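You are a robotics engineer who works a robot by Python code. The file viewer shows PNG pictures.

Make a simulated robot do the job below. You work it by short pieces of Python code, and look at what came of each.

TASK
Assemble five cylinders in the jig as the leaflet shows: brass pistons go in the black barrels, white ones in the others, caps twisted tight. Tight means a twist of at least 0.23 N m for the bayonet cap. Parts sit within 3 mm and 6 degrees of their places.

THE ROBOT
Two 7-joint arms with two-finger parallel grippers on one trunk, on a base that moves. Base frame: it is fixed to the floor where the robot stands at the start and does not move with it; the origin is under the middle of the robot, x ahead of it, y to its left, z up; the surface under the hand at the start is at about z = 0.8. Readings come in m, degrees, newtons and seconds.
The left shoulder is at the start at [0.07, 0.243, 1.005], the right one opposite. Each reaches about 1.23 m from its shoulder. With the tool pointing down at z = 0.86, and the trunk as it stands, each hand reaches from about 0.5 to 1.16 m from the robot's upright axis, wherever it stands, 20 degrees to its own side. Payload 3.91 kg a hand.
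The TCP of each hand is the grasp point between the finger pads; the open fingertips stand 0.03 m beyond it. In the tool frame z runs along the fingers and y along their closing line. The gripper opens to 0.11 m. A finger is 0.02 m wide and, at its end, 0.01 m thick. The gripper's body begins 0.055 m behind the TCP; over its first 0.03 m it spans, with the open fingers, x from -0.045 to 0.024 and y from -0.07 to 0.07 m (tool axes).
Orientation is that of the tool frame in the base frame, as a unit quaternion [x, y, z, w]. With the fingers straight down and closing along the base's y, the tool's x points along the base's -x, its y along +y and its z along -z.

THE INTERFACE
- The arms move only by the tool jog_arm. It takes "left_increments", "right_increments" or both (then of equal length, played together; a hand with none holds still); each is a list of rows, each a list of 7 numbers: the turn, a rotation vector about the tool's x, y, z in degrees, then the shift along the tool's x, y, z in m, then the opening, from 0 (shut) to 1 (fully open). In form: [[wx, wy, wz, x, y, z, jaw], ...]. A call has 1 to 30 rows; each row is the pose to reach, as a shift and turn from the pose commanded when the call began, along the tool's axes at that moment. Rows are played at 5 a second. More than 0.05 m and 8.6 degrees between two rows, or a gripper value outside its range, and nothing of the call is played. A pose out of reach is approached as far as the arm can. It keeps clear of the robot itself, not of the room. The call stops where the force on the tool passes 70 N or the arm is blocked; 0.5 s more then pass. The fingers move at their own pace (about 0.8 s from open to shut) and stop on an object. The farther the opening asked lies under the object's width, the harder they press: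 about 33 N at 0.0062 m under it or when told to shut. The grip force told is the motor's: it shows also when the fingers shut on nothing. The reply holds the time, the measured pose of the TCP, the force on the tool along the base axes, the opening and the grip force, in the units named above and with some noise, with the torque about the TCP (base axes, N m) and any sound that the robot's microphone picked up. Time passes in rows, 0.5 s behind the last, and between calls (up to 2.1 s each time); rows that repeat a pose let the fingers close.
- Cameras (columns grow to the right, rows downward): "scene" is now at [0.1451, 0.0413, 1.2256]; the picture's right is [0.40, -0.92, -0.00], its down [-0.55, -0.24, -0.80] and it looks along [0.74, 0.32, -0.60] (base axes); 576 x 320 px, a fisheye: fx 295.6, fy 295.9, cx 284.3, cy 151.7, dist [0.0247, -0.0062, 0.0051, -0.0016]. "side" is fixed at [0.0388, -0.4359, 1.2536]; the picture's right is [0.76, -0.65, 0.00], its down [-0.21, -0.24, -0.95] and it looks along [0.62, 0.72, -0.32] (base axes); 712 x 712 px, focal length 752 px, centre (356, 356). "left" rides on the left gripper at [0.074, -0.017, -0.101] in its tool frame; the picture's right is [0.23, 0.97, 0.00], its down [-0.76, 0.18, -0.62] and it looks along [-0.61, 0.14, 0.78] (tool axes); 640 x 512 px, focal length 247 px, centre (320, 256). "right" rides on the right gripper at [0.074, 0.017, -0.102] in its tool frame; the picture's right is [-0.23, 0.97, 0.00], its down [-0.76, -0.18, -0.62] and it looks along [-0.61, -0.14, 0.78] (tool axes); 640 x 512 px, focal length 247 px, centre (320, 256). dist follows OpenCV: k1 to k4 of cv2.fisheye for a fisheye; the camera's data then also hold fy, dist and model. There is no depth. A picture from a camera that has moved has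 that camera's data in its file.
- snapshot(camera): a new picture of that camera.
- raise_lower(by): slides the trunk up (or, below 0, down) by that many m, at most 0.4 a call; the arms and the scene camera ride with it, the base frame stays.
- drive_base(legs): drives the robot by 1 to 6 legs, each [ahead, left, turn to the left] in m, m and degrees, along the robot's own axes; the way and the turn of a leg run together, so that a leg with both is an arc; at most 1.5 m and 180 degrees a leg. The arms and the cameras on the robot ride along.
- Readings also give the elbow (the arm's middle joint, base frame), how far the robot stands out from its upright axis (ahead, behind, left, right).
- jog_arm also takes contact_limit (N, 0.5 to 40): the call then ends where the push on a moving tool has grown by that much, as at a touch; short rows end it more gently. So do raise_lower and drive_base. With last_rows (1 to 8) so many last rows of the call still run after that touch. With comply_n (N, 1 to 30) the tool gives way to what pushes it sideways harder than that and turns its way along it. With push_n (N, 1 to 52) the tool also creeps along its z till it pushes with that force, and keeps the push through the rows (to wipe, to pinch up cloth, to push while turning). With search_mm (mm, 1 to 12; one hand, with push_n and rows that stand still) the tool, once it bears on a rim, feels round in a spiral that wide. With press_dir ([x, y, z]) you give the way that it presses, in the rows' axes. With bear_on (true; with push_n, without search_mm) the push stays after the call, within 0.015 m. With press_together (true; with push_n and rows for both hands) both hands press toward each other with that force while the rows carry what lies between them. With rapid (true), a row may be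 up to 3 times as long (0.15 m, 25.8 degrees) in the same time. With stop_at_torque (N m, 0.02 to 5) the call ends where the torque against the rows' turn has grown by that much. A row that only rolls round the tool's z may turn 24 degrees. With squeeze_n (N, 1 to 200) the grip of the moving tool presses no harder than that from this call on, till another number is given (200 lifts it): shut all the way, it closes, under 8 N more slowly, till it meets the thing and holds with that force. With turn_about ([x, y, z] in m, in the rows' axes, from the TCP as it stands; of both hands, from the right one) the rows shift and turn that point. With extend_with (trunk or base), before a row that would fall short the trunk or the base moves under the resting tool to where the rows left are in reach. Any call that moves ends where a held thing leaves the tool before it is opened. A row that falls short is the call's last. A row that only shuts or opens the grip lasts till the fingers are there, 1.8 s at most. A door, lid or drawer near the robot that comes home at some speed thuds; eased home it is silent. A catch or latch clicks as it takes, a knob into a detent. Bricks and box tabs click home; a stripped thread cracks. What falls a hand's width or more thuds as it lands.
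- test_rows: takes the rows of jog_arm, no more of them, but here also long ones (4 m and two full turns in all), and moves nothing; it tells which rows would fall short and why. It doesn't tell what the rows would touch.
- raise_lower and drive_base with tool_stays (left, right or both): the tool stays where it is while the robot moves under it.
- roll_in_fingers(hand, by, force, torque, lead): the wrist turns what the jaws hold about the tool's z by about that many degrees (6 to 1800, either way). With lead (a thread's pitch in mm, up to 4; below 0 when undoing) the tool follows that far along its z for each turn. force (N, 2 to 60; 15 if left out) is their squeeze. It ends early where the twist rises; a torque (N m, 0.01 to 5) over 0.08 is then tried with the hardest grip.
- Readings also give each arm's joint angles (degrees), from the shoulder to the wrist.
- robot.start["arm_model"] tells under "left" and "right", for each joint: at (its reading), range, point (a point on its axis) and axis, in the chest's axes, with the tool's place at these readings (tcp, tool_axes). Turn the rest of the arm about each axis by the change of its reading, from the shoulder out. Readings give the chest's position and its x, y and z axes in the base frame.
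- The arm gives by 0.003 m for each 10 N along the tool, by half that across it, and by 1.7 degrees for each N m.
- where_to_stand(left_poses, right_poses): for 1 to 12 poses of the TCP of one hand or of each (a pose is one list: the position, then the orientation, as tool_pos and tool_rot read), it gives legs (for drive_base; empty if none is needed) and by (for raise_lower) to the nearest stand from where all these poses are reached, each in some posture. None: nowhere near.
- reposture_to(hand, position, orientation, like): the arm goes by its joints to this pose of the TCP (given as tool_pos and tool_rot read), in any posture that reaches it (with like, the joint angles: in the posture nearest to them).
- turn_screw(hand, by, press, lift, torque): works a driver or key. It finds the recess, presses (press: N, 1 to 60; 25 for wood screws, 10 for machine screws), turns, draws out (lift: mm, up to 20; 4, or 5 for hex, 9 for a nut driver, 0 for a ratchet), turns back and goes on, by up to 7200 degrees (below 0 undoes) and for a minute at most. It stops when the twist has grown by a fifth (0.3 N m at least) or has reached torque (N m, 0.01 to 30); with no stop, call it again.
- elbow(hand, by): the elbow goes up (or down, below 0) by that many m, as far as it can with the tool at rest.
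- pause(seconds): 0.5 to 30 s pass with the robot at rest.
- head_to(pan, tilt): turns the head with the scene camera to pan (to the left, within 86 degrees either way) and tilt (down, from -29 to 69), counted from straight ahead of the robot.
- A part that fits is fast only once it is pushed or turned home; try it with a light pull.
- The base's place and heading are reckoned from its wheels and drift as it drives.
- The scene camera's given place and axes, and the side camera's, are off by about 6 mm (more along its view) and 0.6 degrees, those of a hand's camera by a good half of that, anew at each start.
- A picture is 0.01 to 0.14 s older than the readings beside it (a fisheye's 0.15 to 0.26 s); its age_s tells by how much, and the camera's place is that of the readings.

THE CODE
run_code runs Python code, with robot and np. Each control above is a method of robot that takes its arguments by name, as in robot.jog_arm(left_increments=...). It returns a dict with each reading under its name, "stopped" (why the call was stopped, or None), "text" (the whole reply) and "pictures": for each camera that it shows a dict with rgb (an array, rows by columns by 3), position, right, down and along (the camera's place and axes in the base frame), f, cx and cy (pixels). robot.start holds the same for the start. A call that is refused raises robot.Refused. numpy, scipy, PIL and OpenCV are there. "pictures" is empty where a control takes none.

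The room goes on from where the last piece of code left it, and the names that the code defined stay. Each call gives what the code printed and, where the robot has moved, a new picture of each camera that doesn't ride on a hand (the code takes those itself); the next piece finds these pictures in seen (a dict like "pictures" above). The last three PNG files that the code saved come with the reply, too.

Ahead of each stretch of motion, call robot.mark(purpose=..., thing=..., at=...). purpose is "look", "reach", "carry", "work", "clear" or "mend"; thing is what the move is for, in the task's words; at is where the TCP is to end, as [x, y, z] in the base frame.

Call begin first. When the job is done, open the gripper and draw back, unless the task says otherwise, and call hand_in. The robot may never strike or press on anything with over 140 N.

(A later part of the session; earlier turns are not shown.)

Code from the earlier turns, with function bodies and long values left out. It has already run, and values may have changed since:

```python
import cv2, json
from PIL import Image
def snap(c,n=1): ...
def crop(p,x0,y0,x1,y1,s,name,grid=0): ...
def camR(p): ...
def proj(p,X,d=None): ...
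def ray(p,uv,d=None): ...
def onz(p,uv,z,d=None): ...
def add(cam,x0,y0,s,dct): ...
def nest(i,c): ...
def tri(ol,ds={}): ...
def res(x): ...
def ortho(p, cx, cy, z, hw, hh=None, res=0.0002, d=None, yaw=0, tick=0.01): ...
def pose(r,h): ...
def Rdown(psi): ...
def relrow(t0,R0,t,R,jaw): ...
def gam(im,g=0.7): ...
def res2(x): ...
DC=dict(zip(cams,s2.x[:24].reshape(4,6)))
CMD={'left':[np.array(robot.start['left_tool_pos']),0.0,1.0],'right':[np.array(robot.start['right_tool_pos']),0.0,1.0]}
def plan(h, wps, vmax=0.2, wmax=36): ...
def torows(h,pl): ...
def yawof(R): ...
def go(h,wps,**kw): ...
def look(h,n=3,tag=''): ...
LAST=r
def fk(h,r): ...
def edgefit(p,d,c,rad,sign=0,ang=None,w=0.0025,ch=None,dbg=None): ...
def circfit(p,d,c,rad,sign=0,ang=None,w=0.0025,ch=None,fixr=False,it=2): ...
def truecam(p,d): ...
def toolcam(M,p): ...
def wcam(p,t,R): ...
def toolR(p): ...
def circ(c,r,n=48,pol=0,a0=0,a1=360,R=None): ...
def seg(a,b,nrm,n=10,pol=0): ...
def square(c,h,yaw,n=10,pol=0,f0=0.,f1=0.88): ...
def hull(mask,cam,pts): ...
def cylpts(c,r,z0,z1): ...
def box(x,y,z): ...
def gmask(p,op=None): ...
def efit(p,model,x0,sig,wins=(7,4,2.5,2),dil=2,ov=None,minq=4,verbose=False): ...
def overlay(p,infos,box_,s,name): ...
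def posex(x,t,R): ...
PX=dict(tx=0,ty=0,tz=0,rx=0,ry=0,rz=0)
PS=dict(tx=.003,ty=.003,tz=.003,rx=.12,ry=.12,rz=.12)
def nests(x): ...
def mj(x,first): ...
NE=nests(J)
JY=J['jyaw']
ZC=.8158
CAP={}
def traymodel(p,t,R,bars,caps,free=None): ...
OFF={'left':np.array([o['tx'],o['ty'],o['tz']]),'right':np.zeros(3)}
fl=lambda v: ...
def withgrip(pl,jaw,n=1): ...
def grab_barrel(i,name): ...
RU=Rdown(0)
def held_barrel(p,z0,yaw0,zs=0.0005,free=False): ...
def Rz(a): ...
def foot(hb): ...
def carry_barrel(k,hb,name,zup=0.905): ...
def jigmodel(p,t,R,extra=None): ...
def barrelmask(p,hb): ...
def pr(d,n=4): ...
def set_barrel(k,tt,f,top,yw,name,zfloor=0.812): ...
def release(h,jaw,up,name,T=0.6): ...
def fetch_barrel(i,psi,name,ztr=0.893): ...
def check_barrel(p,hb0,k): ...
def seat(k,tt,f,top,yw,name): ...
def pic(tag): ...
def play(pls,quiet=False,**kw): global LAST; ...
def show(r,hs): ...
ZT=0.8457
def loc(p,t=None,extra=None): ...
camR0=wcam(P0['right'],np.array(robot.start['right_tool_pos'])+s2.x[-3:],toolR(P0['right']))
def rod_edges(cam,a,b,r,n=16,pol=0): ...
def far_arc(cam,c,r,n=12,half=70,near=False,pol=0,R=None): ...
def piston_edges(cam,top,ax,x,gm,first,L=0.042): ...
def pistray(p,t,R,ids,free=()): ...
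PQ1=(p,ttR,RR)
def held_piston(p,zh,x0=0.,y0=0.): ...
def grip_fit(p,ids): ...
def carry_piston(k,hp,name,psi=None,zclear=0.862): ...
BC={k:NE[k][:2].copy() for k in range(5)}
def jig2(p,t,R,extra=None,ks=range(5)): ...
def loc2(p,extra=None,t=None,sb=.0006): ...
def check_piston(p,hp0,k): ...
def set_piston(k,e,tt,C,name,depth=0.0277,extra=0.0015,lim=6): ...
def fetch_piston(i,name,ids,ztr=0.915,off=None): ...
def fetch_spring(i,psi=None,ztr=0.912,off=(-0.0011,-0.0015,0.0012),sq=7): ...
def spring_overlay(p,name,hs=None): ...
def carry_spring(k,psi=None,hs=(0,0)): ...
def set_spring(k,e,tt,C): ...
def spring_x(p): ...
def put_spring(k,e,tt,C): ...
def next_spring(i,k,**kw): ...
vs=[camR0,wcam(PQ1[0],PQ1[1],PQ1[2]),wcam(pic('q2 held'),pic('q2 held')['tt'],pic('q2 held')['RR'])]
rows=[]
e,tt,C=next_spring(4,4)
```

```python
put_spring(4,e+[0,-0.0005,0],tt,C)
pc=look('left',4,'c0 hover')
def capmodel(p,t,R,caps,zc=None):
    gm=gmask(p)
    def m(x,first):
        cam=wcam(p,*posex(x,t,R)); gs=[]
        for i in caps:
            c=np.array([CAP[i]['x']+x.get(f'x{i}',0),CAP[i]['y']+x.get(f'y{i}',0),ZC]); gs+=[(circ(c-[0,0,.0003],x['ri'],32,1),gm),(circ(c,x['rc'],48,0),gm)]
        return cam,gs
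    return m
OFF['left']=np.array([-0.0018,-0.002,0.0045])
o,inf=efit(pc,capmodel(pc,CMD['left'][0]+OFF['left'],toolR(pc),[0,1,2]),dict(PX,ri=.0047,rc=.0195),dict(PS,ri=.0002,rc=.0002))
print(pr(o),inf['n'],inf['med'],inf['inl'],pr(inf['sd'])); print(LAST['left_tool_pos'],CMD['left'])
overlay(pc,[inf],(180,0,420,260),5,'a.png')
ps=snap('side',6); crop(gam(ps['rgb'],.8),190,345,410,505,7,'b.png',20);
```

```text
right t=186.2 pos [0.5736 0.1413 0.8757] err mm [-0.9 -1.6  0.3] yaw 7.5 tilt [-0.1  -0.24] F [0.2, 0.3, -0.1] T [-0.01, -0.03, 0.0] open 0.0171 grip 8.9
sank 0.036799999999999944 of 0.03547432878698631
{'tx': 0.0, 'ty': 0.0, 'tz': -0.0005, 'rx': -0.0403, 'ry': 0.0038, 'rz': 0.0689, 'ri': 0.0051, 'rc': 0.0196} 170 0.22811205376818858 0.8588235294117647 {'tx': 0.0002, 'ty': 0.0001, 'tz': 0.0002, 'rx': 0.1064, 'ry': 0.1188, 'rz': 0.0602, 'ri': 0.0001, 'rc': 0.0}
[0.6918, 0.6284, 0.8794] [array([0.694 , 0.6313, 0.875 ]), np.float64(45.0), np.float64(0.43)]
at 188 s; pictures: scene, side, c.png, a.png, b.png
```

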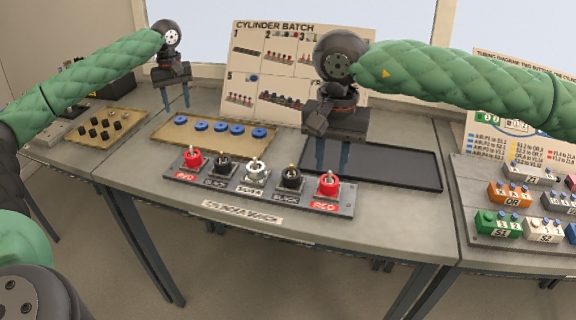

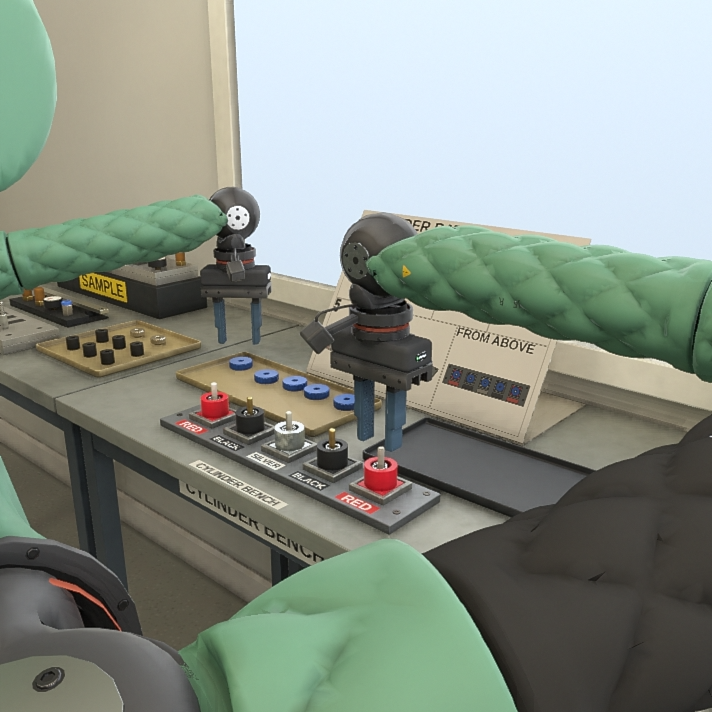

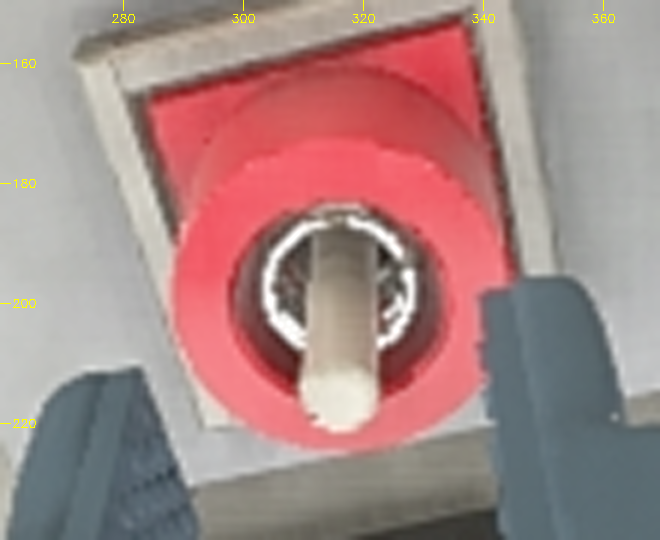

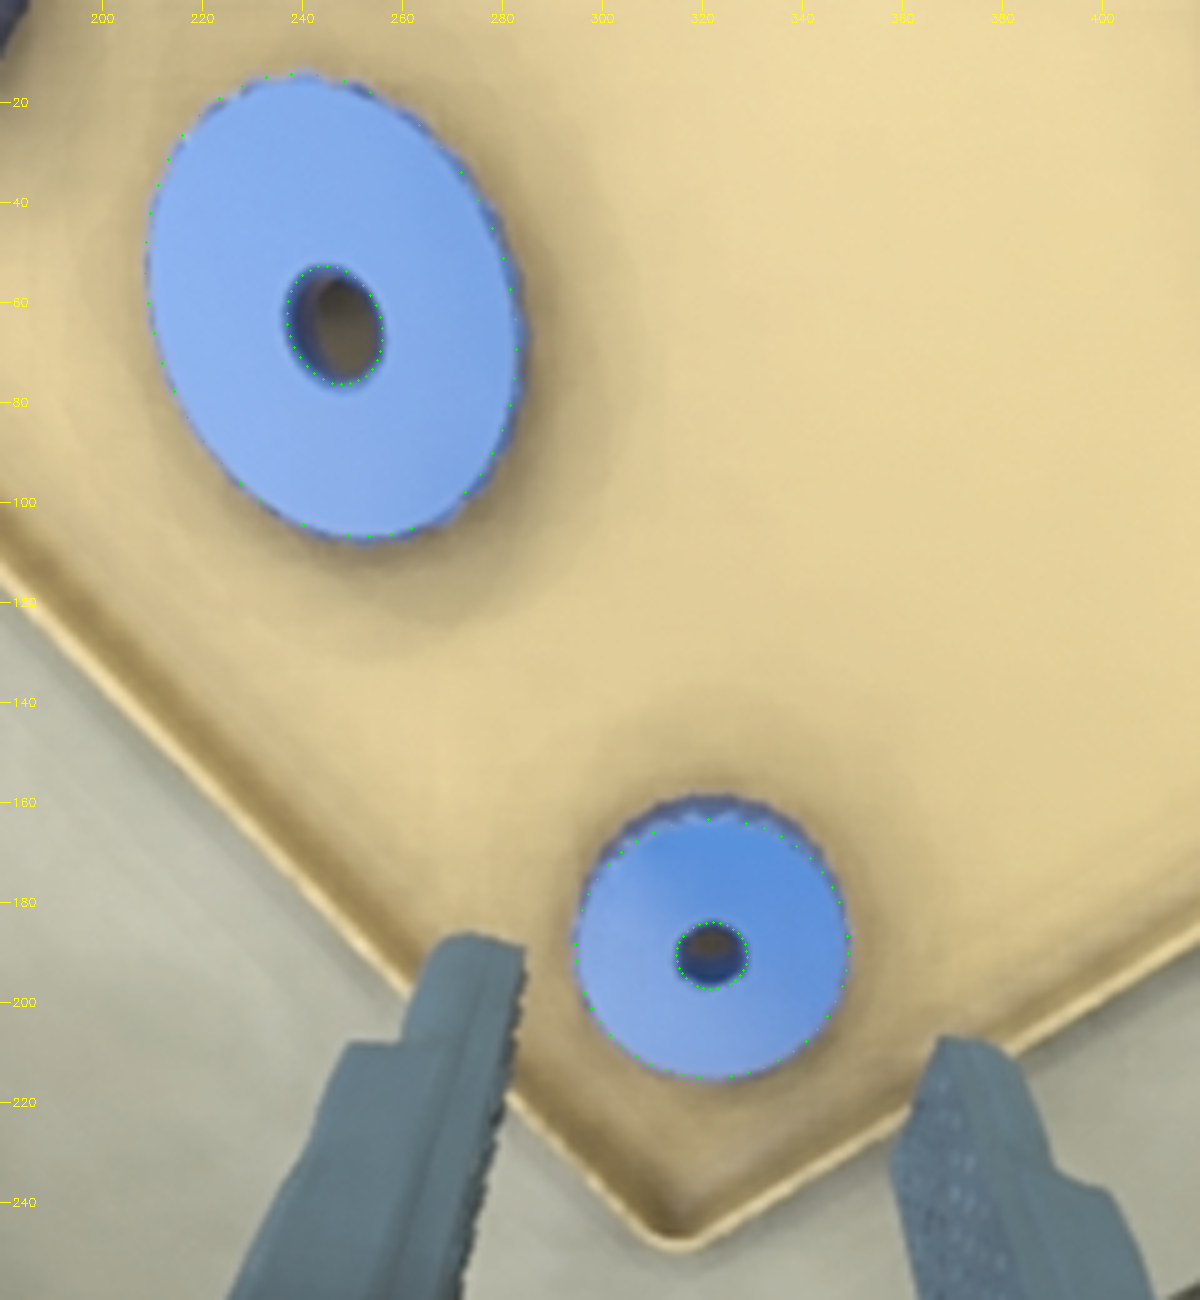

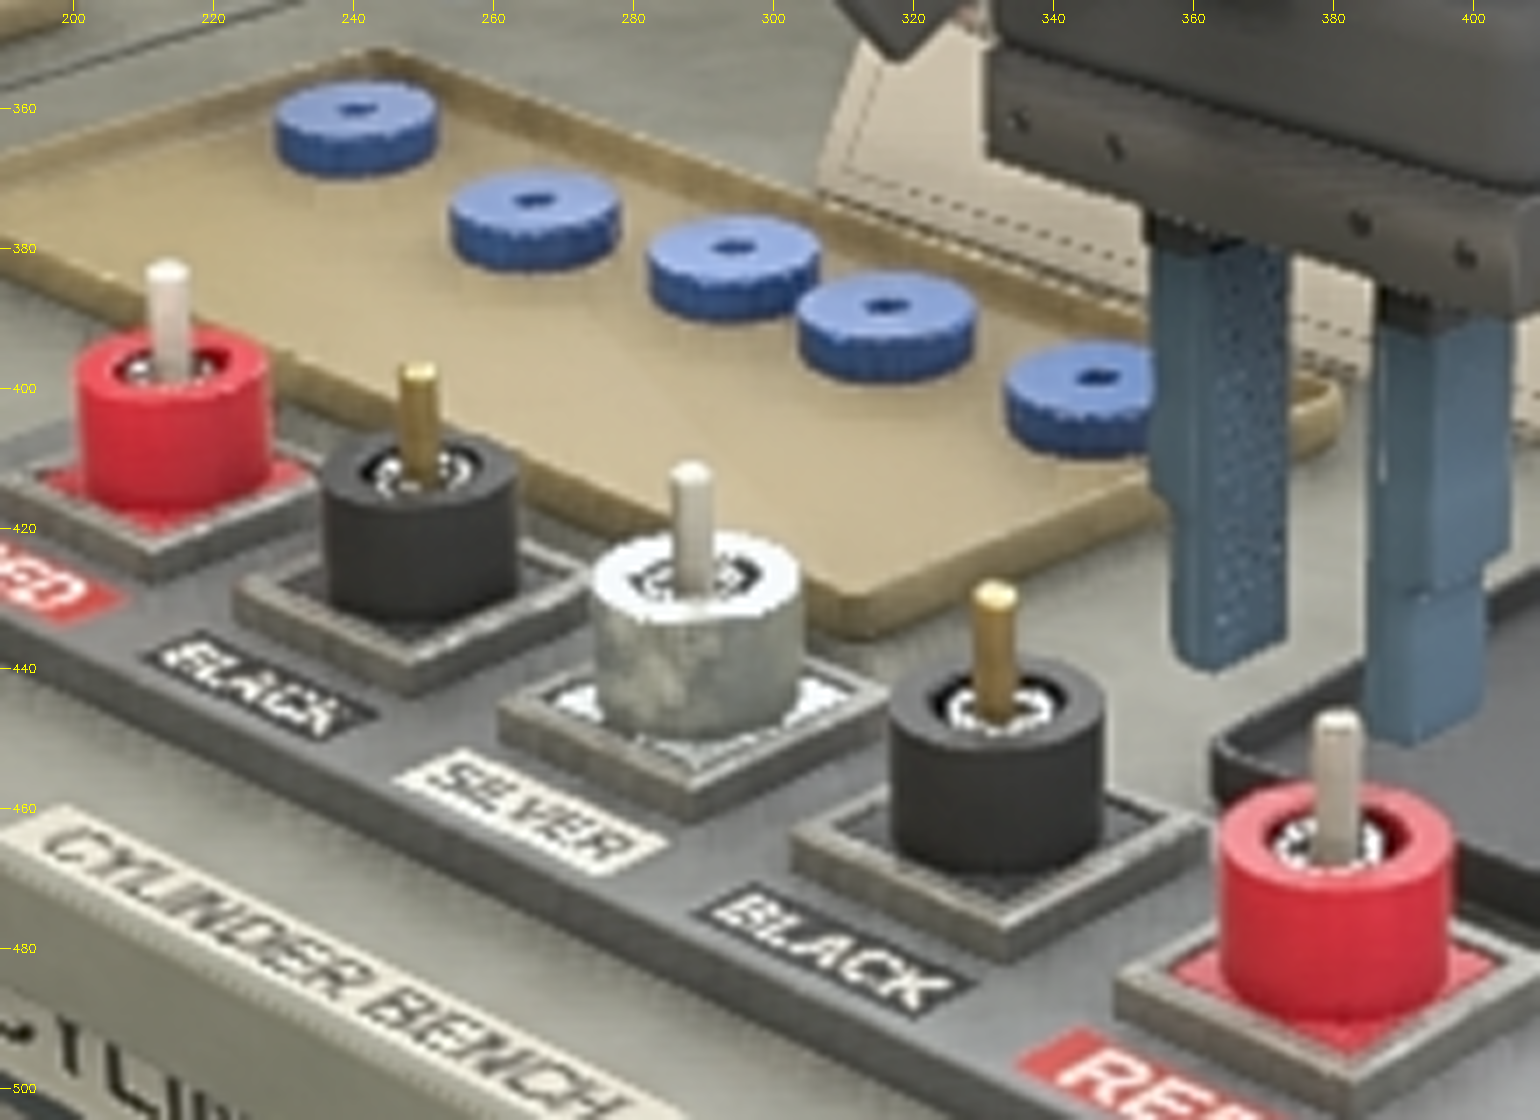

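```python
import io,contextlib
OFF['right']=np.array([-0.0003,-0.0012,0.0012])
VW=[]; BCs={k:[] for k in range(5)}
for k in range(5):
    q=pic(f'spring{k} released')
    with contextlib.redirect_stdout(io.StringIO()): tq,Rq,Cq,inf=loc2(q)
    VW.append((q,wcam(q,tq,Rq),k))
    for j in range(5):
        if abs(j-k)<=1: BCs[j].append(Cq[j])
ROD={}; ims=[]
for j in range(5):
    A=np.zeros((3,3));b=np.zeros(3); ones=[]
    for q,c,k in VW:
        if abs(j-k)>1: continue
        gm=gmask(q)
        def m(x,first):
            top=np.array([x['x'],x['y'],x['z']])
            return c,[(rod_edges(c,top-[0,0,.012],top-[0,0,.001],x['rr'],10),gm),(far_arc(c,top-[0,0,.0004],x['rr']-.0002,14,75),gm)]
        o_,inf=efit(q,m,dict(x=BC[j][0],y=BC[j][1],z=.8665,rr=.004),dict(x=.002,y=.002,z=.0001,rr=.0001),wins=(4,2.5,2),dil=1)
        P_=np.array([o_['x'],o_['y'],o_['z']]); v=P_-c['position']; v/=np.linalg.norm(v); M=np.eye(3)-np.outer(v,v)
        if inf['n']>20: A+=M;b+=M@P_; ones.append((P_,v))
        uv=proj(c,P_)[0].astype(int)
        if k==j: ims.append(overlay(q,[inf],(uv[0]-25,uv[1]-35,uv[0]+25,uv[1]+15),6,None))
    S=np.linalg.solve(A,b); ROD[j]=(S,ones); print(j,len(ones),(S-NE[j])*1000,S[2],'barrel',np.round((np.mean(BCs[j],0)-NE[j][:2])*1000,2),[np.round((P_[:2]-NE[j][:2])*1000,1).tolist() for P_,v in ones])
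Image.fromarray(np.hstack(ims)).save('a.png')
```

```text
0 2 [ 0.66   -0.9255 46.9894] 0.8664894105770585 barrel [ 0.39 -0.52] [[0.7, -0.9], [0.7, -0.9]]
1 3 [ 0.2848 -0.7207 46.1443] 0.8656442908122624 barrel [-0.45 -0.35] [[-0.3, -0.2], [-0.2, -0.6], [-0.1, -1.2]]
2 3 [ 0.3132  0.7464 46.9986] 0.866498592648782 barrel [0.62 0.02] [[0.2, 0.8], [-0.1, 0.7], [0.8, 0.9]]
3 3 [-0.1771  0.431  45.9603] 0.8654602901587205 barrel [-0.33  0.58] [[-0.8, 1.1], [-0.7, 0.5], [-0.7, -0.1]]
4 2 [ 0.6218  0.9674 46.8914] 0.8663914363549893 barrel [0.38 0.7 ] [[0.6, 1.0], [0.5, 1.0]]
at 188 s; pictures: a.png
```

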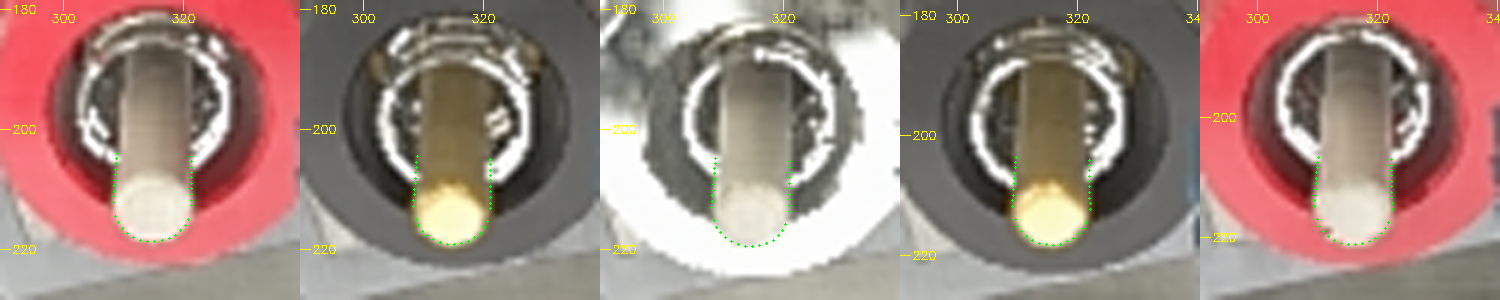

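```python
RD={0:(0.7,-0.9),1:(0.2,-0.7),2:(0.3,0.75),3:(-0.25,0.45),4:(0.6,1.0)}; RD={k:NE[k][:2]+np.array(v)/1000 for k,v in RD.items()}
for k in range(5): BC[k]=np.mean(BCs[k],0)
ZROD=0.8662
OFF['left']=np.array([-0.0018,-0.002,0.0042]); ZGC=0.837
tg=np.array([CAP[0]['x'],CAP[0]['y'],ZGC])-OFF['left']
robot.mark(purpose='reach',thing='cap',at=fl(tg))
plR=plan('right',[dict(z=0.95,T=0.8),dict(p=[0.70,-0.03,1.06],jaw=0.6,ov=0.8,T=2.0)])
plL=plan('left',[dict(T=0.9),dict(p=[tg[0],tg[1],CMD['left'][0][2]-0.006],T=0.4,ov=0),dict(p=tg,ov=0.8,T=1.05)])
n=max(len(plR),len(plL)); plL=np.vstack([plL]+[plL[-1]]*(n-len(plL)))
r=play({'left':withgrip(plL,0.0),'right':plR},squeeze_n=16)
p=look('left',4,'c0 held'); crop(gam(p['rgb'],.8),240,140,410,280,7,'a.png',10);
```

```text
left t=191.2 pos [0.6931 0.6302 0.8373] err mm [-1.7 -1.6  4.5] yaw 45.3 tilt [-0.27 -0.24] F [-1.4, 0.0, -0.1] T [0.0, 0.04, 0.0] open 0.0378 grip 14.3
right t=191.2 pos [ 0.6997 -0.0312  1.0618] err mm [-0.3 -1.2  1.8] yaw 7.5 tilt [-0.32 -0.37] F [0.1, -0.6, 0.1] T [0.03, 0.01, -0.02] open 0.0659 grip 0.1
at 191 s; pictures: scene, side, a.png
```

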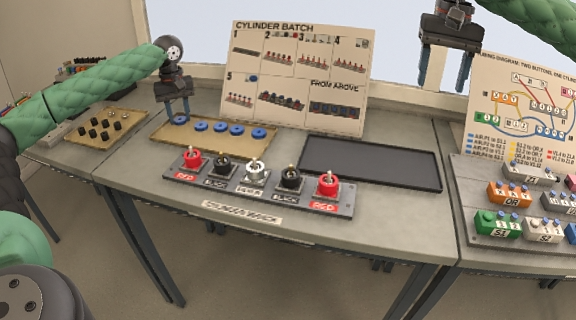

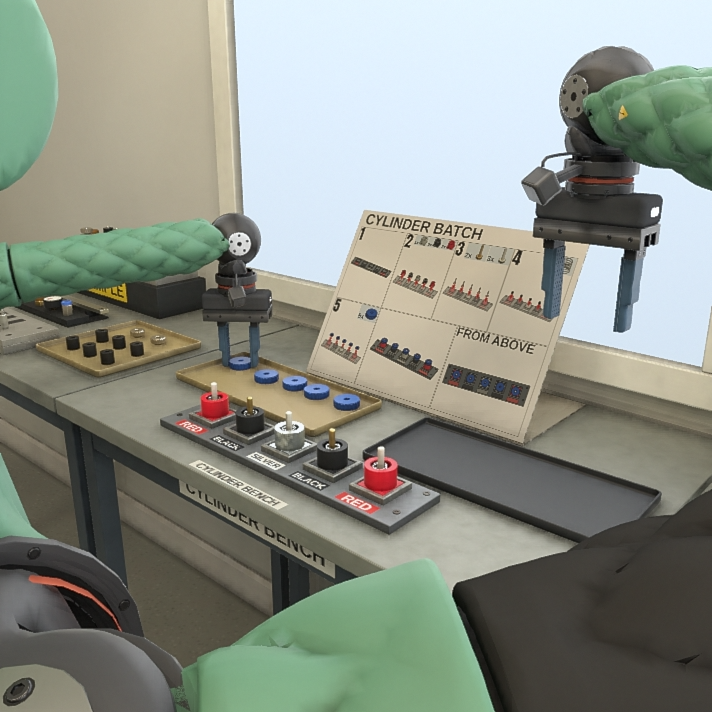

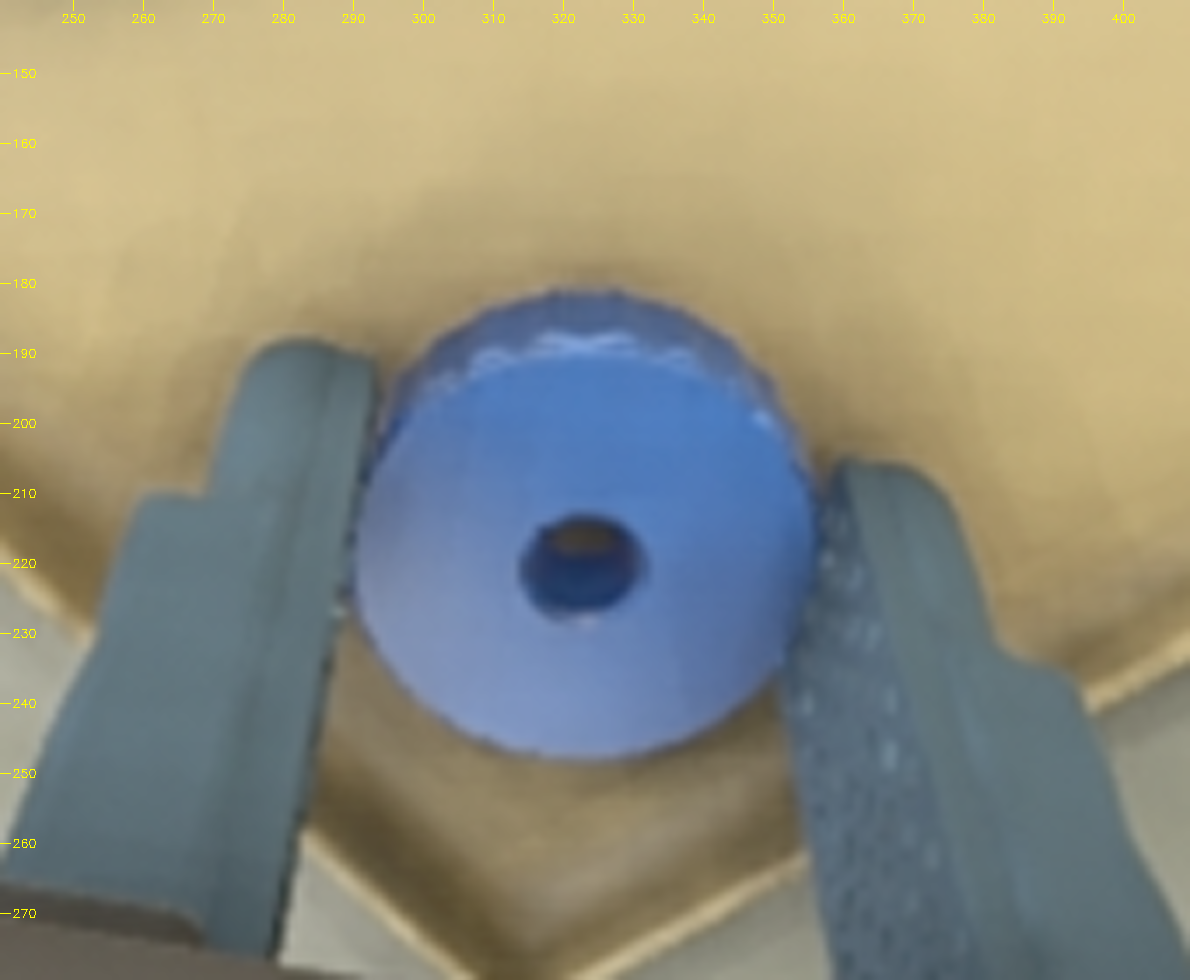

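```python
def held_cap(p,z0,zs=0.0004,x0=0.,y0=0.):
    cam=wcam(p,np.zeros(3),RU); gm=gmask(p)
    def m(x,first):
        c=np.array([x['x'],x['y'],x['z']])
        return cam,[(circ(c-[0,0,.0003],x['ri'],40,1),gm),(far_arc(cam,c-[0,0,.0005],x['rc'],30,65),gm),(far_arc(cam,c-[0,0,x['H']],x['rc'],30,50,near=True),gm)]
    return efit(p,m,dict(x=x0,y=y0,z=z0,ri=.005,rc=.0198,H=.011),dict(x=.002,y=.001,z=zs,ri=.0002,rc=.0002,H=.002),wins=(4,2.5,2),dil=1)
def cap_grip_fit(p,others):
    t=CMD['left'][0]+OFF['left']; tt=t; infs=[]
    if others:
        o,inf=efit(p,capmodel(p,t,toolR(p),others),dict(PX,ri=.005,rc=.0196),dict(PS,tx=.0015,ty=.0015,tz=.001,ri=.0001,rc=.0001))
        tt,RR=posex(o,t,toolR(p)); print('loc',pr(o),inf['n'],round(inf['med'],2)); infs.append(inf)
    hc,i2=held_cap(p,ZC-tt[2]); print('held',pr(hc),i2['n'],round(i2['med'],2),'z by loc',ZC-tt[2])
    overlay(p,infs+[i2],(180,0,420,270),4,'b.png'); return hc
hc=cap_grip_fit(p,[1,2])
HC=0.0128
def carry_cap(k,hc,psi,off):
    OFF['left']=np.array(off); aim=(RD[k]+BC[k])/2
    tg=np.r_[aim,ZROD+0.005+HC]-Rz(psi)@[hc['x'],hc['y'],hc['z']]-OFF['left']; zup=tg[2]+0.008
    robot.mark(purpose='carry',thing='cap',at=fl(tg-[0,0,0.028]))
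    r=go('left',[dict(z=zup,T=1.1),dict(p=[tg[0],tg[1],zup],psi=psi,ov=0.4),dict(p=tg,ov=0.7,T=0.6)])
    return look('left',4,f'cap over n{k}')
def check_cap(p,hc0,k):
    hc,i2=held_cap(p,hc0['z'],0.0001,hc0['x'],hc0['y']); print('held',pr(hc),i2['n'],round(i2['med'],2))
    cam=wcam(p,np.zeros(3),RU); c=np.array([hc['x'],hc['y'],hc['z']])
    tt,RR,C,i1=loc2(p,lambda m:hull(m,cam,cylpts(c,.0205,c[2]-HC,c[2])),sb=.0003)
    f=tt+RR@RU.T@(c-[0,0,HC]); print('cap foot - rod mm',(f-np.r_[RD[k],ZROD])*1000,'- barrel',(f-np.r_[C[k],ZT])*1000)
    overlay(p,[i1,i2],(170,0,450,280),4.5,'a.png')
    return f,tt,C
p=carry_cap(0,hc,60,[-0.0012,-0.002,0.0042])
f,tt,C=check_cap(p,hc,0)
ps=snap('side',4); crop(gam(ps['rgb'],.8),180,345,260,425,10,'c.png',20);
```

```text
loc {'tx': -0.0002, 'ty': 0.0002, 'tz': 0.0002, 'rx': -0.0231, 'ry': -0.0021, 'rz': -0.002, 'ri': 0.0051, 'rc': 0.0196} 73 0.39
held {'x': 0.0013, 'y': 0.0, 'z': -0.0214, 'ri': 0.0051, 'rc': 0.0198, 'H': 0.011} 97 0.14 z by loc -0.02142676718184422
left t=194.4 pos [0.5371 0.4463 0.9056] err mm [ 0.3 -4.3  4.4] yaw 60.2 tilt [-0.3  -0.17] F [-0.2, -0.1, 0.3] T [-0.01, 0.04, -0.02] open 0.0378 grip 14.4
held {'x': 0.0011, 'y': -0.0001, 'z': -0.0214, 'ri': 0.0047, 'rc': 0.0198, 'H': 0.0112} 97 0.17
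loc {'tx': 0.0015, 'ty': -0.0009, 'tz': -0.0002, 'rx': 0.0384, 'ry': 0.037, 'rz': 0.0629, 'db': -0.0001, 'ri': 0.0122, 'ro': 0.0196, 'zt': 0.0} 259 0.35 0.64 OFF [ 0.3395 -2.9454  4.0114]
   barrels-nests mm [[0.4, -0.5], [-0.8, 0.1], [0.6, 0.0], [-0.3, 0.6], [0.4, 0.7]]
cap foot - rod mm [ 1.1393 -1.0505  4.8035] - barrel [ 1.4381 -1.4443 25.3035]
at 194 s; pictures: scene, side, b.png, a.png, c.png
```

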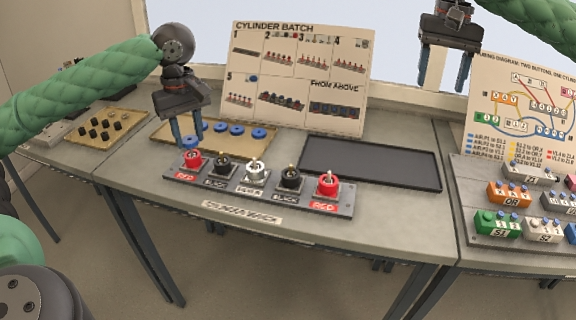

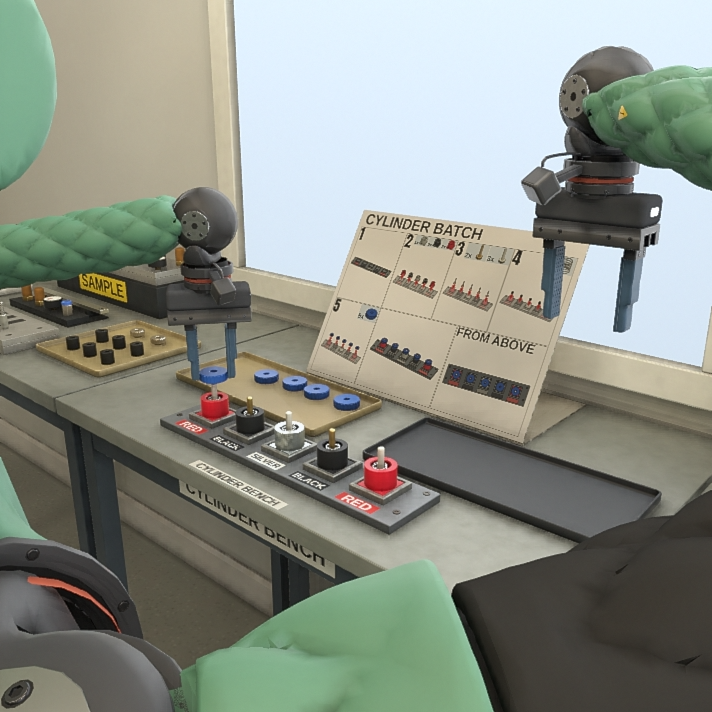

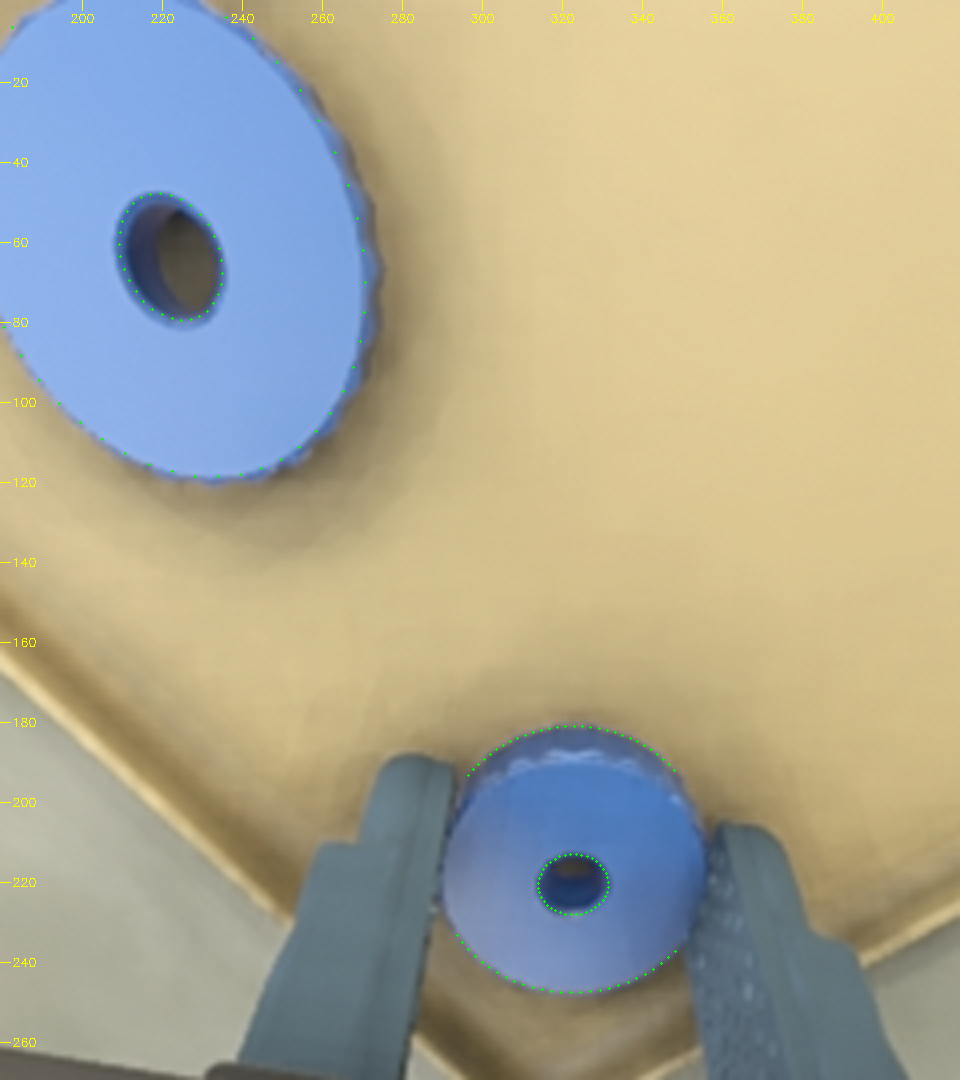

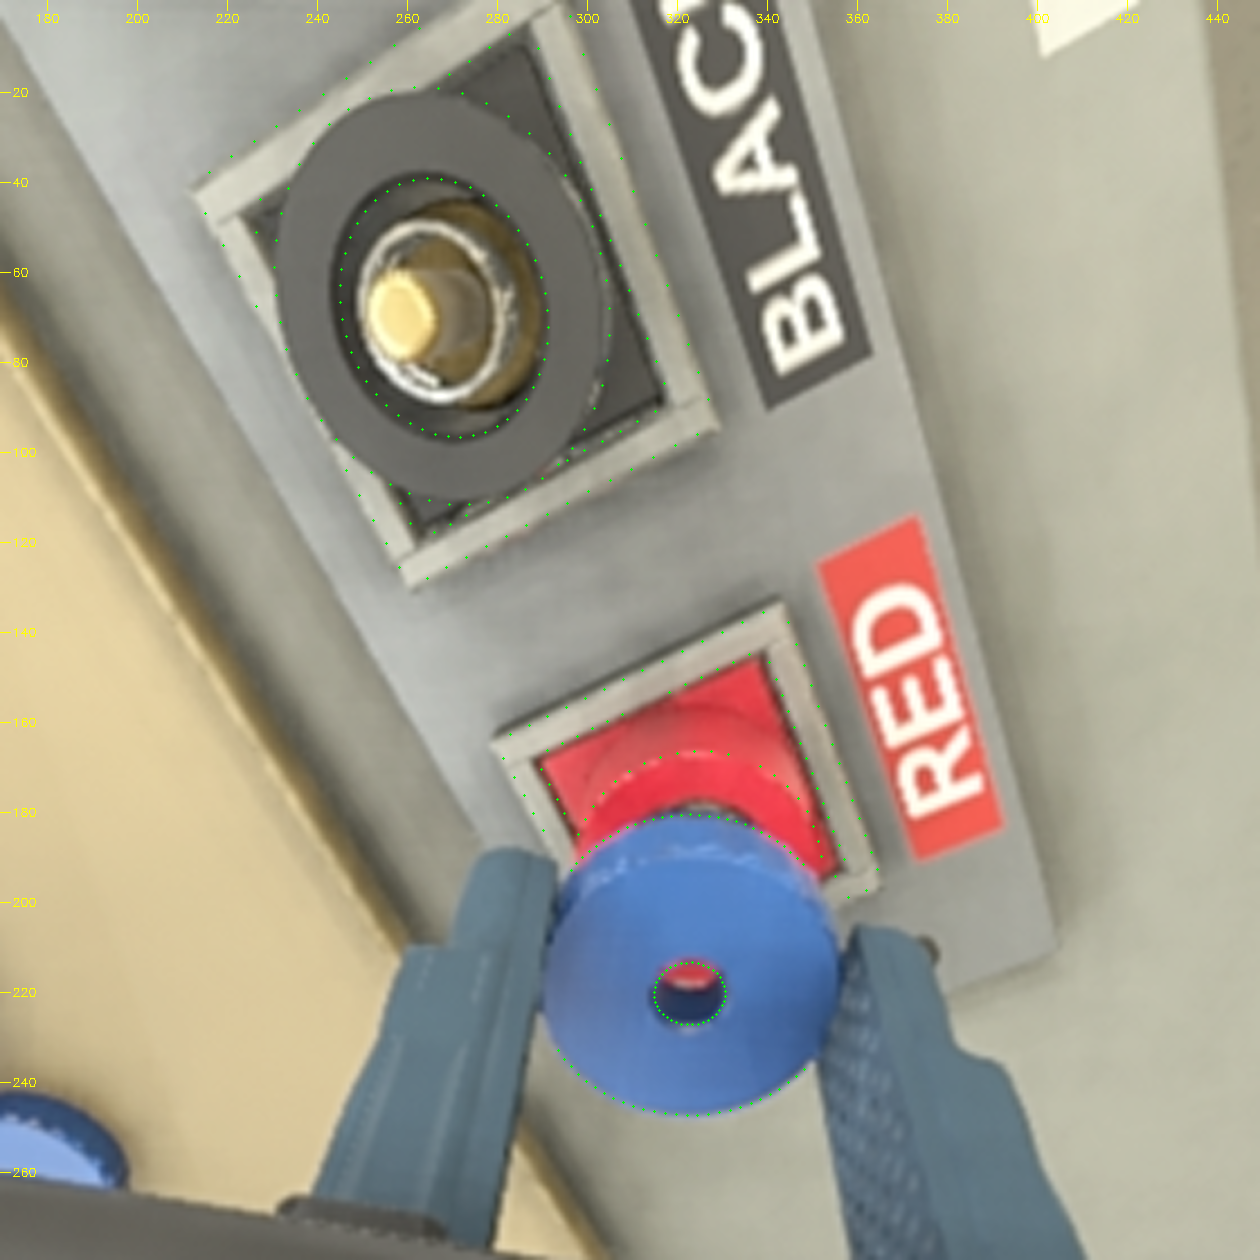

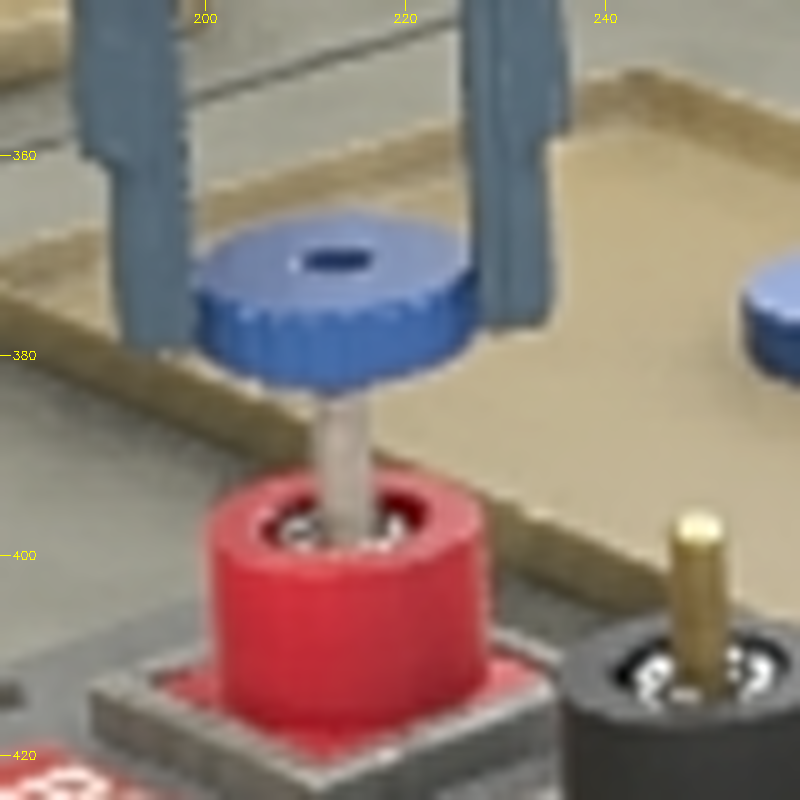

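```python
ps=snap('side',8); tS,RS=truecam(ps,DC['side']); camS=dict(position=tS,right=RS[:,0],down=RS[:,1],along=RS[:,2],f=ps['f'],cx=ps['cx'],cy=ps['cy'],rgb=ps['rgb'])
def side_lat(ps,c,z0,z1,r,mask=None,n=10):
    v=np.r_[c,0]-camS['position']; v[2]=0; v/=np.linalg.norm(v); w=np.array([v[1],-v[0],0])
    def m(x,first):
        cc=np.r_[c,0]+x['u']*w; return camS,[(rod_edges(camS,cc+[0,0,z0],cc+[0,0,z1],x['r'],n),mask)]
    o_,inf=efit(ps,m,dict(u=0,r=r),dict(u=.003,r=.0007),wins=(2.5,1.5,1.5)); return o_['u']*1000,o_['r']*1000,w,inf
I=[]
for nm,z0,z1,r_ in (('rod',.853,.861,.004),('barrel',.828,.843,.0195)):
    u,rr,w,inf=side_lat(ps,NE[0][:2],z0,z1,r_); print(nm,u,rr,w); I.append(inf)
def mcap(x,first):
    c=np.r_[NE[0][:2],x['z']]+x['u']*w
    return camS,[(circ(c,x['ri'],24,1),None),(far_arc(camS,c,x['rc'],20,55),None),(far_arc(camS,c-[0,0,.011],x['rc'],20,70,near=True),None)]
o_,inf=efit(ps,mcap,dict(u=0,z=.884,ri=.005,rc=.02),dict(u=.003,z=.003,ri=.0003,rc=.0005),wins=(2.5,1.5,1.5)); print('cap',pr(o_)); I.append(inf)
print('hand cam: cap',(f-NE[0])@w*1000,'rod',(RD[0]-NE[0][:2])@w[:2]*1000,'barrel',(BC[0]-NE[0][:2])@w[:2]*1000)
overlay(ps,I,(185,355,245,420),12,'c.png')
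c=wcam(p,tt,toolR(p)); c['rgb']=gam(p['rgb'])
ims=[[ortho(c,*NE[k],0.032,res=0.000125,yaw=JY) for k in (0,1)]+[ortho(c,*RD[1],ZROD,0.032,res=0.000125,yaw=JY)],[ortho(c,*BC[k],ZT,0.032,res=0.000125,yaw=JY) for k in (0,1)]+[np.zeros((512,512,3),np.uint8)]]
for k in (0,1):
    cv2.circle(ims[1][k],(256,256),156,(0,255,0),1); cv2.circle(ims[1][k],(256,256),96,(0,255,0),1); cv2.rectangle(ims[0][k],(256-208,256-208),(256+208,256+208),(0,255,0),1); cv2.rectangle(ims[0][k],(256-168,256-168),(256+168,256+168),(0,255,0),1)
Image.fromarray(np.vstack([np.hstack(r_) for r_ in ims])).save('a.png')
```

```text
rod 0.24287365396223512 4.056418604084319 [ 0.8725 -0.4885  0.    ]
barrel 0.24153979228698788 19.534121458224348 [ 0.8725 -0.4885  0.    ]
cap {'u': 0.0013, 'z': 0.8837, 'ri': 0.0049, 'rc': 0.0198}
hand cam: cap 2.557752197523474 rod 1.0504682181287166 barrel 0.5971442393525358
at 194 s; pictures: c.png, a.png
```

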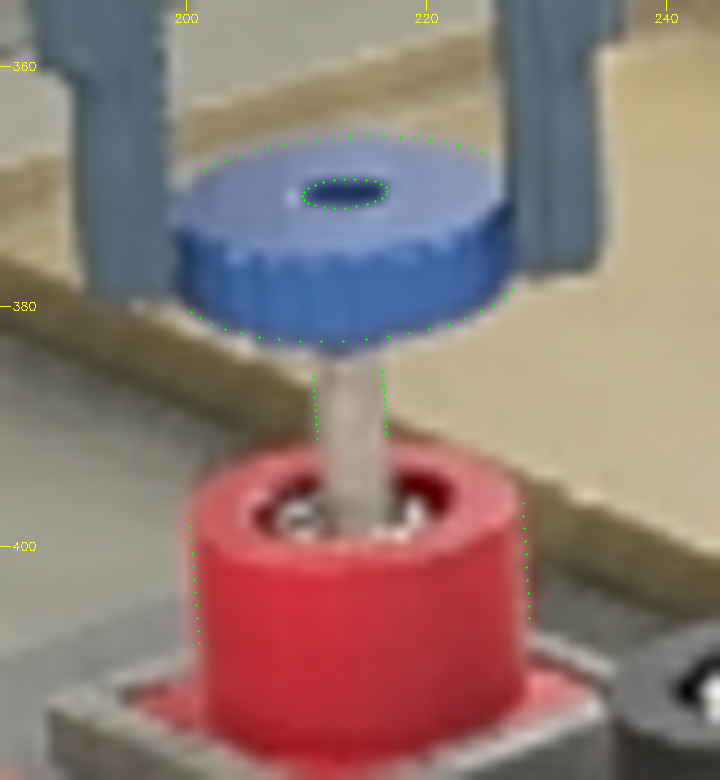

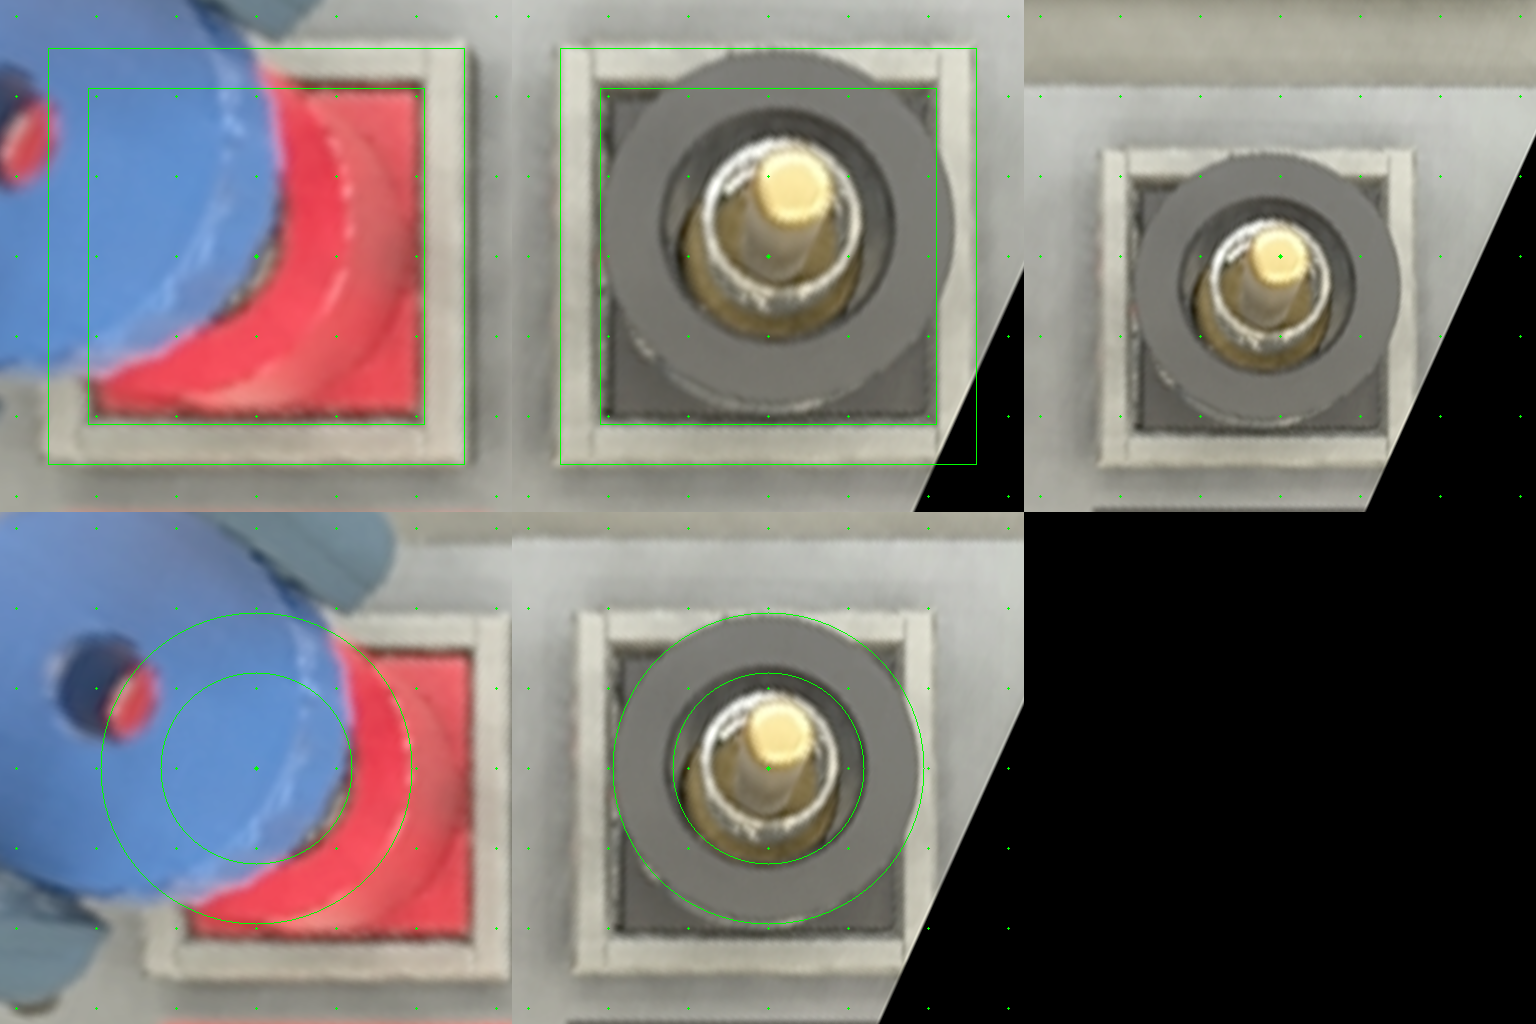

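```python
def lower_cap(k,e,f,tt,extra=0.003,lim=8):
    OFF['left']=tt-CMD['left'][0]; c=CMD['left'][0]; z0=LAST['left_tool_pos'][2]; dz=f[2]-ZT
    tg=np.r_[c[:2]-e[:2],c[2]-dz-extra]
    robot.mark(purpose='carry',thing='cap',at=fl(tg))
    r=go('left',[dict(p=[tg[0],tg[1],c[2]-0.001],T=0.4),dict(p=tg,T=1.6,ov=0.8)],contact_limit=lim)
    s=z0-LAST['left_tool_pos'][2]; print('sank',s,'of',dz); return s-dz
d=lower_cap(0,np.array([0.00095,-0.00095]),f,tt)
p=look('left',3,'cap0 down'); crop(gam(p['rgb'],.8),240,130,410,280,6,'a.png',10)
ps=snap('side',6); crop(gam(ps['rgb'],.8),180,360,260,430,10,'c.png',20);
```

```text
left t=196.5 pos [0.5358 0.4487 0.8792] err mm [-0.  -2.9  6.3] yaw 60.2 tilt [-0.3  -0.17] F [-1.8, 0.9, 3.7] T [-0.03, 0.0, -0.01] open 0.0378 grip 15.1
sank 0.02639999999999998 of 0.025303522565882752
at 197 s; pictures: scene, side, a.png, c.png
```

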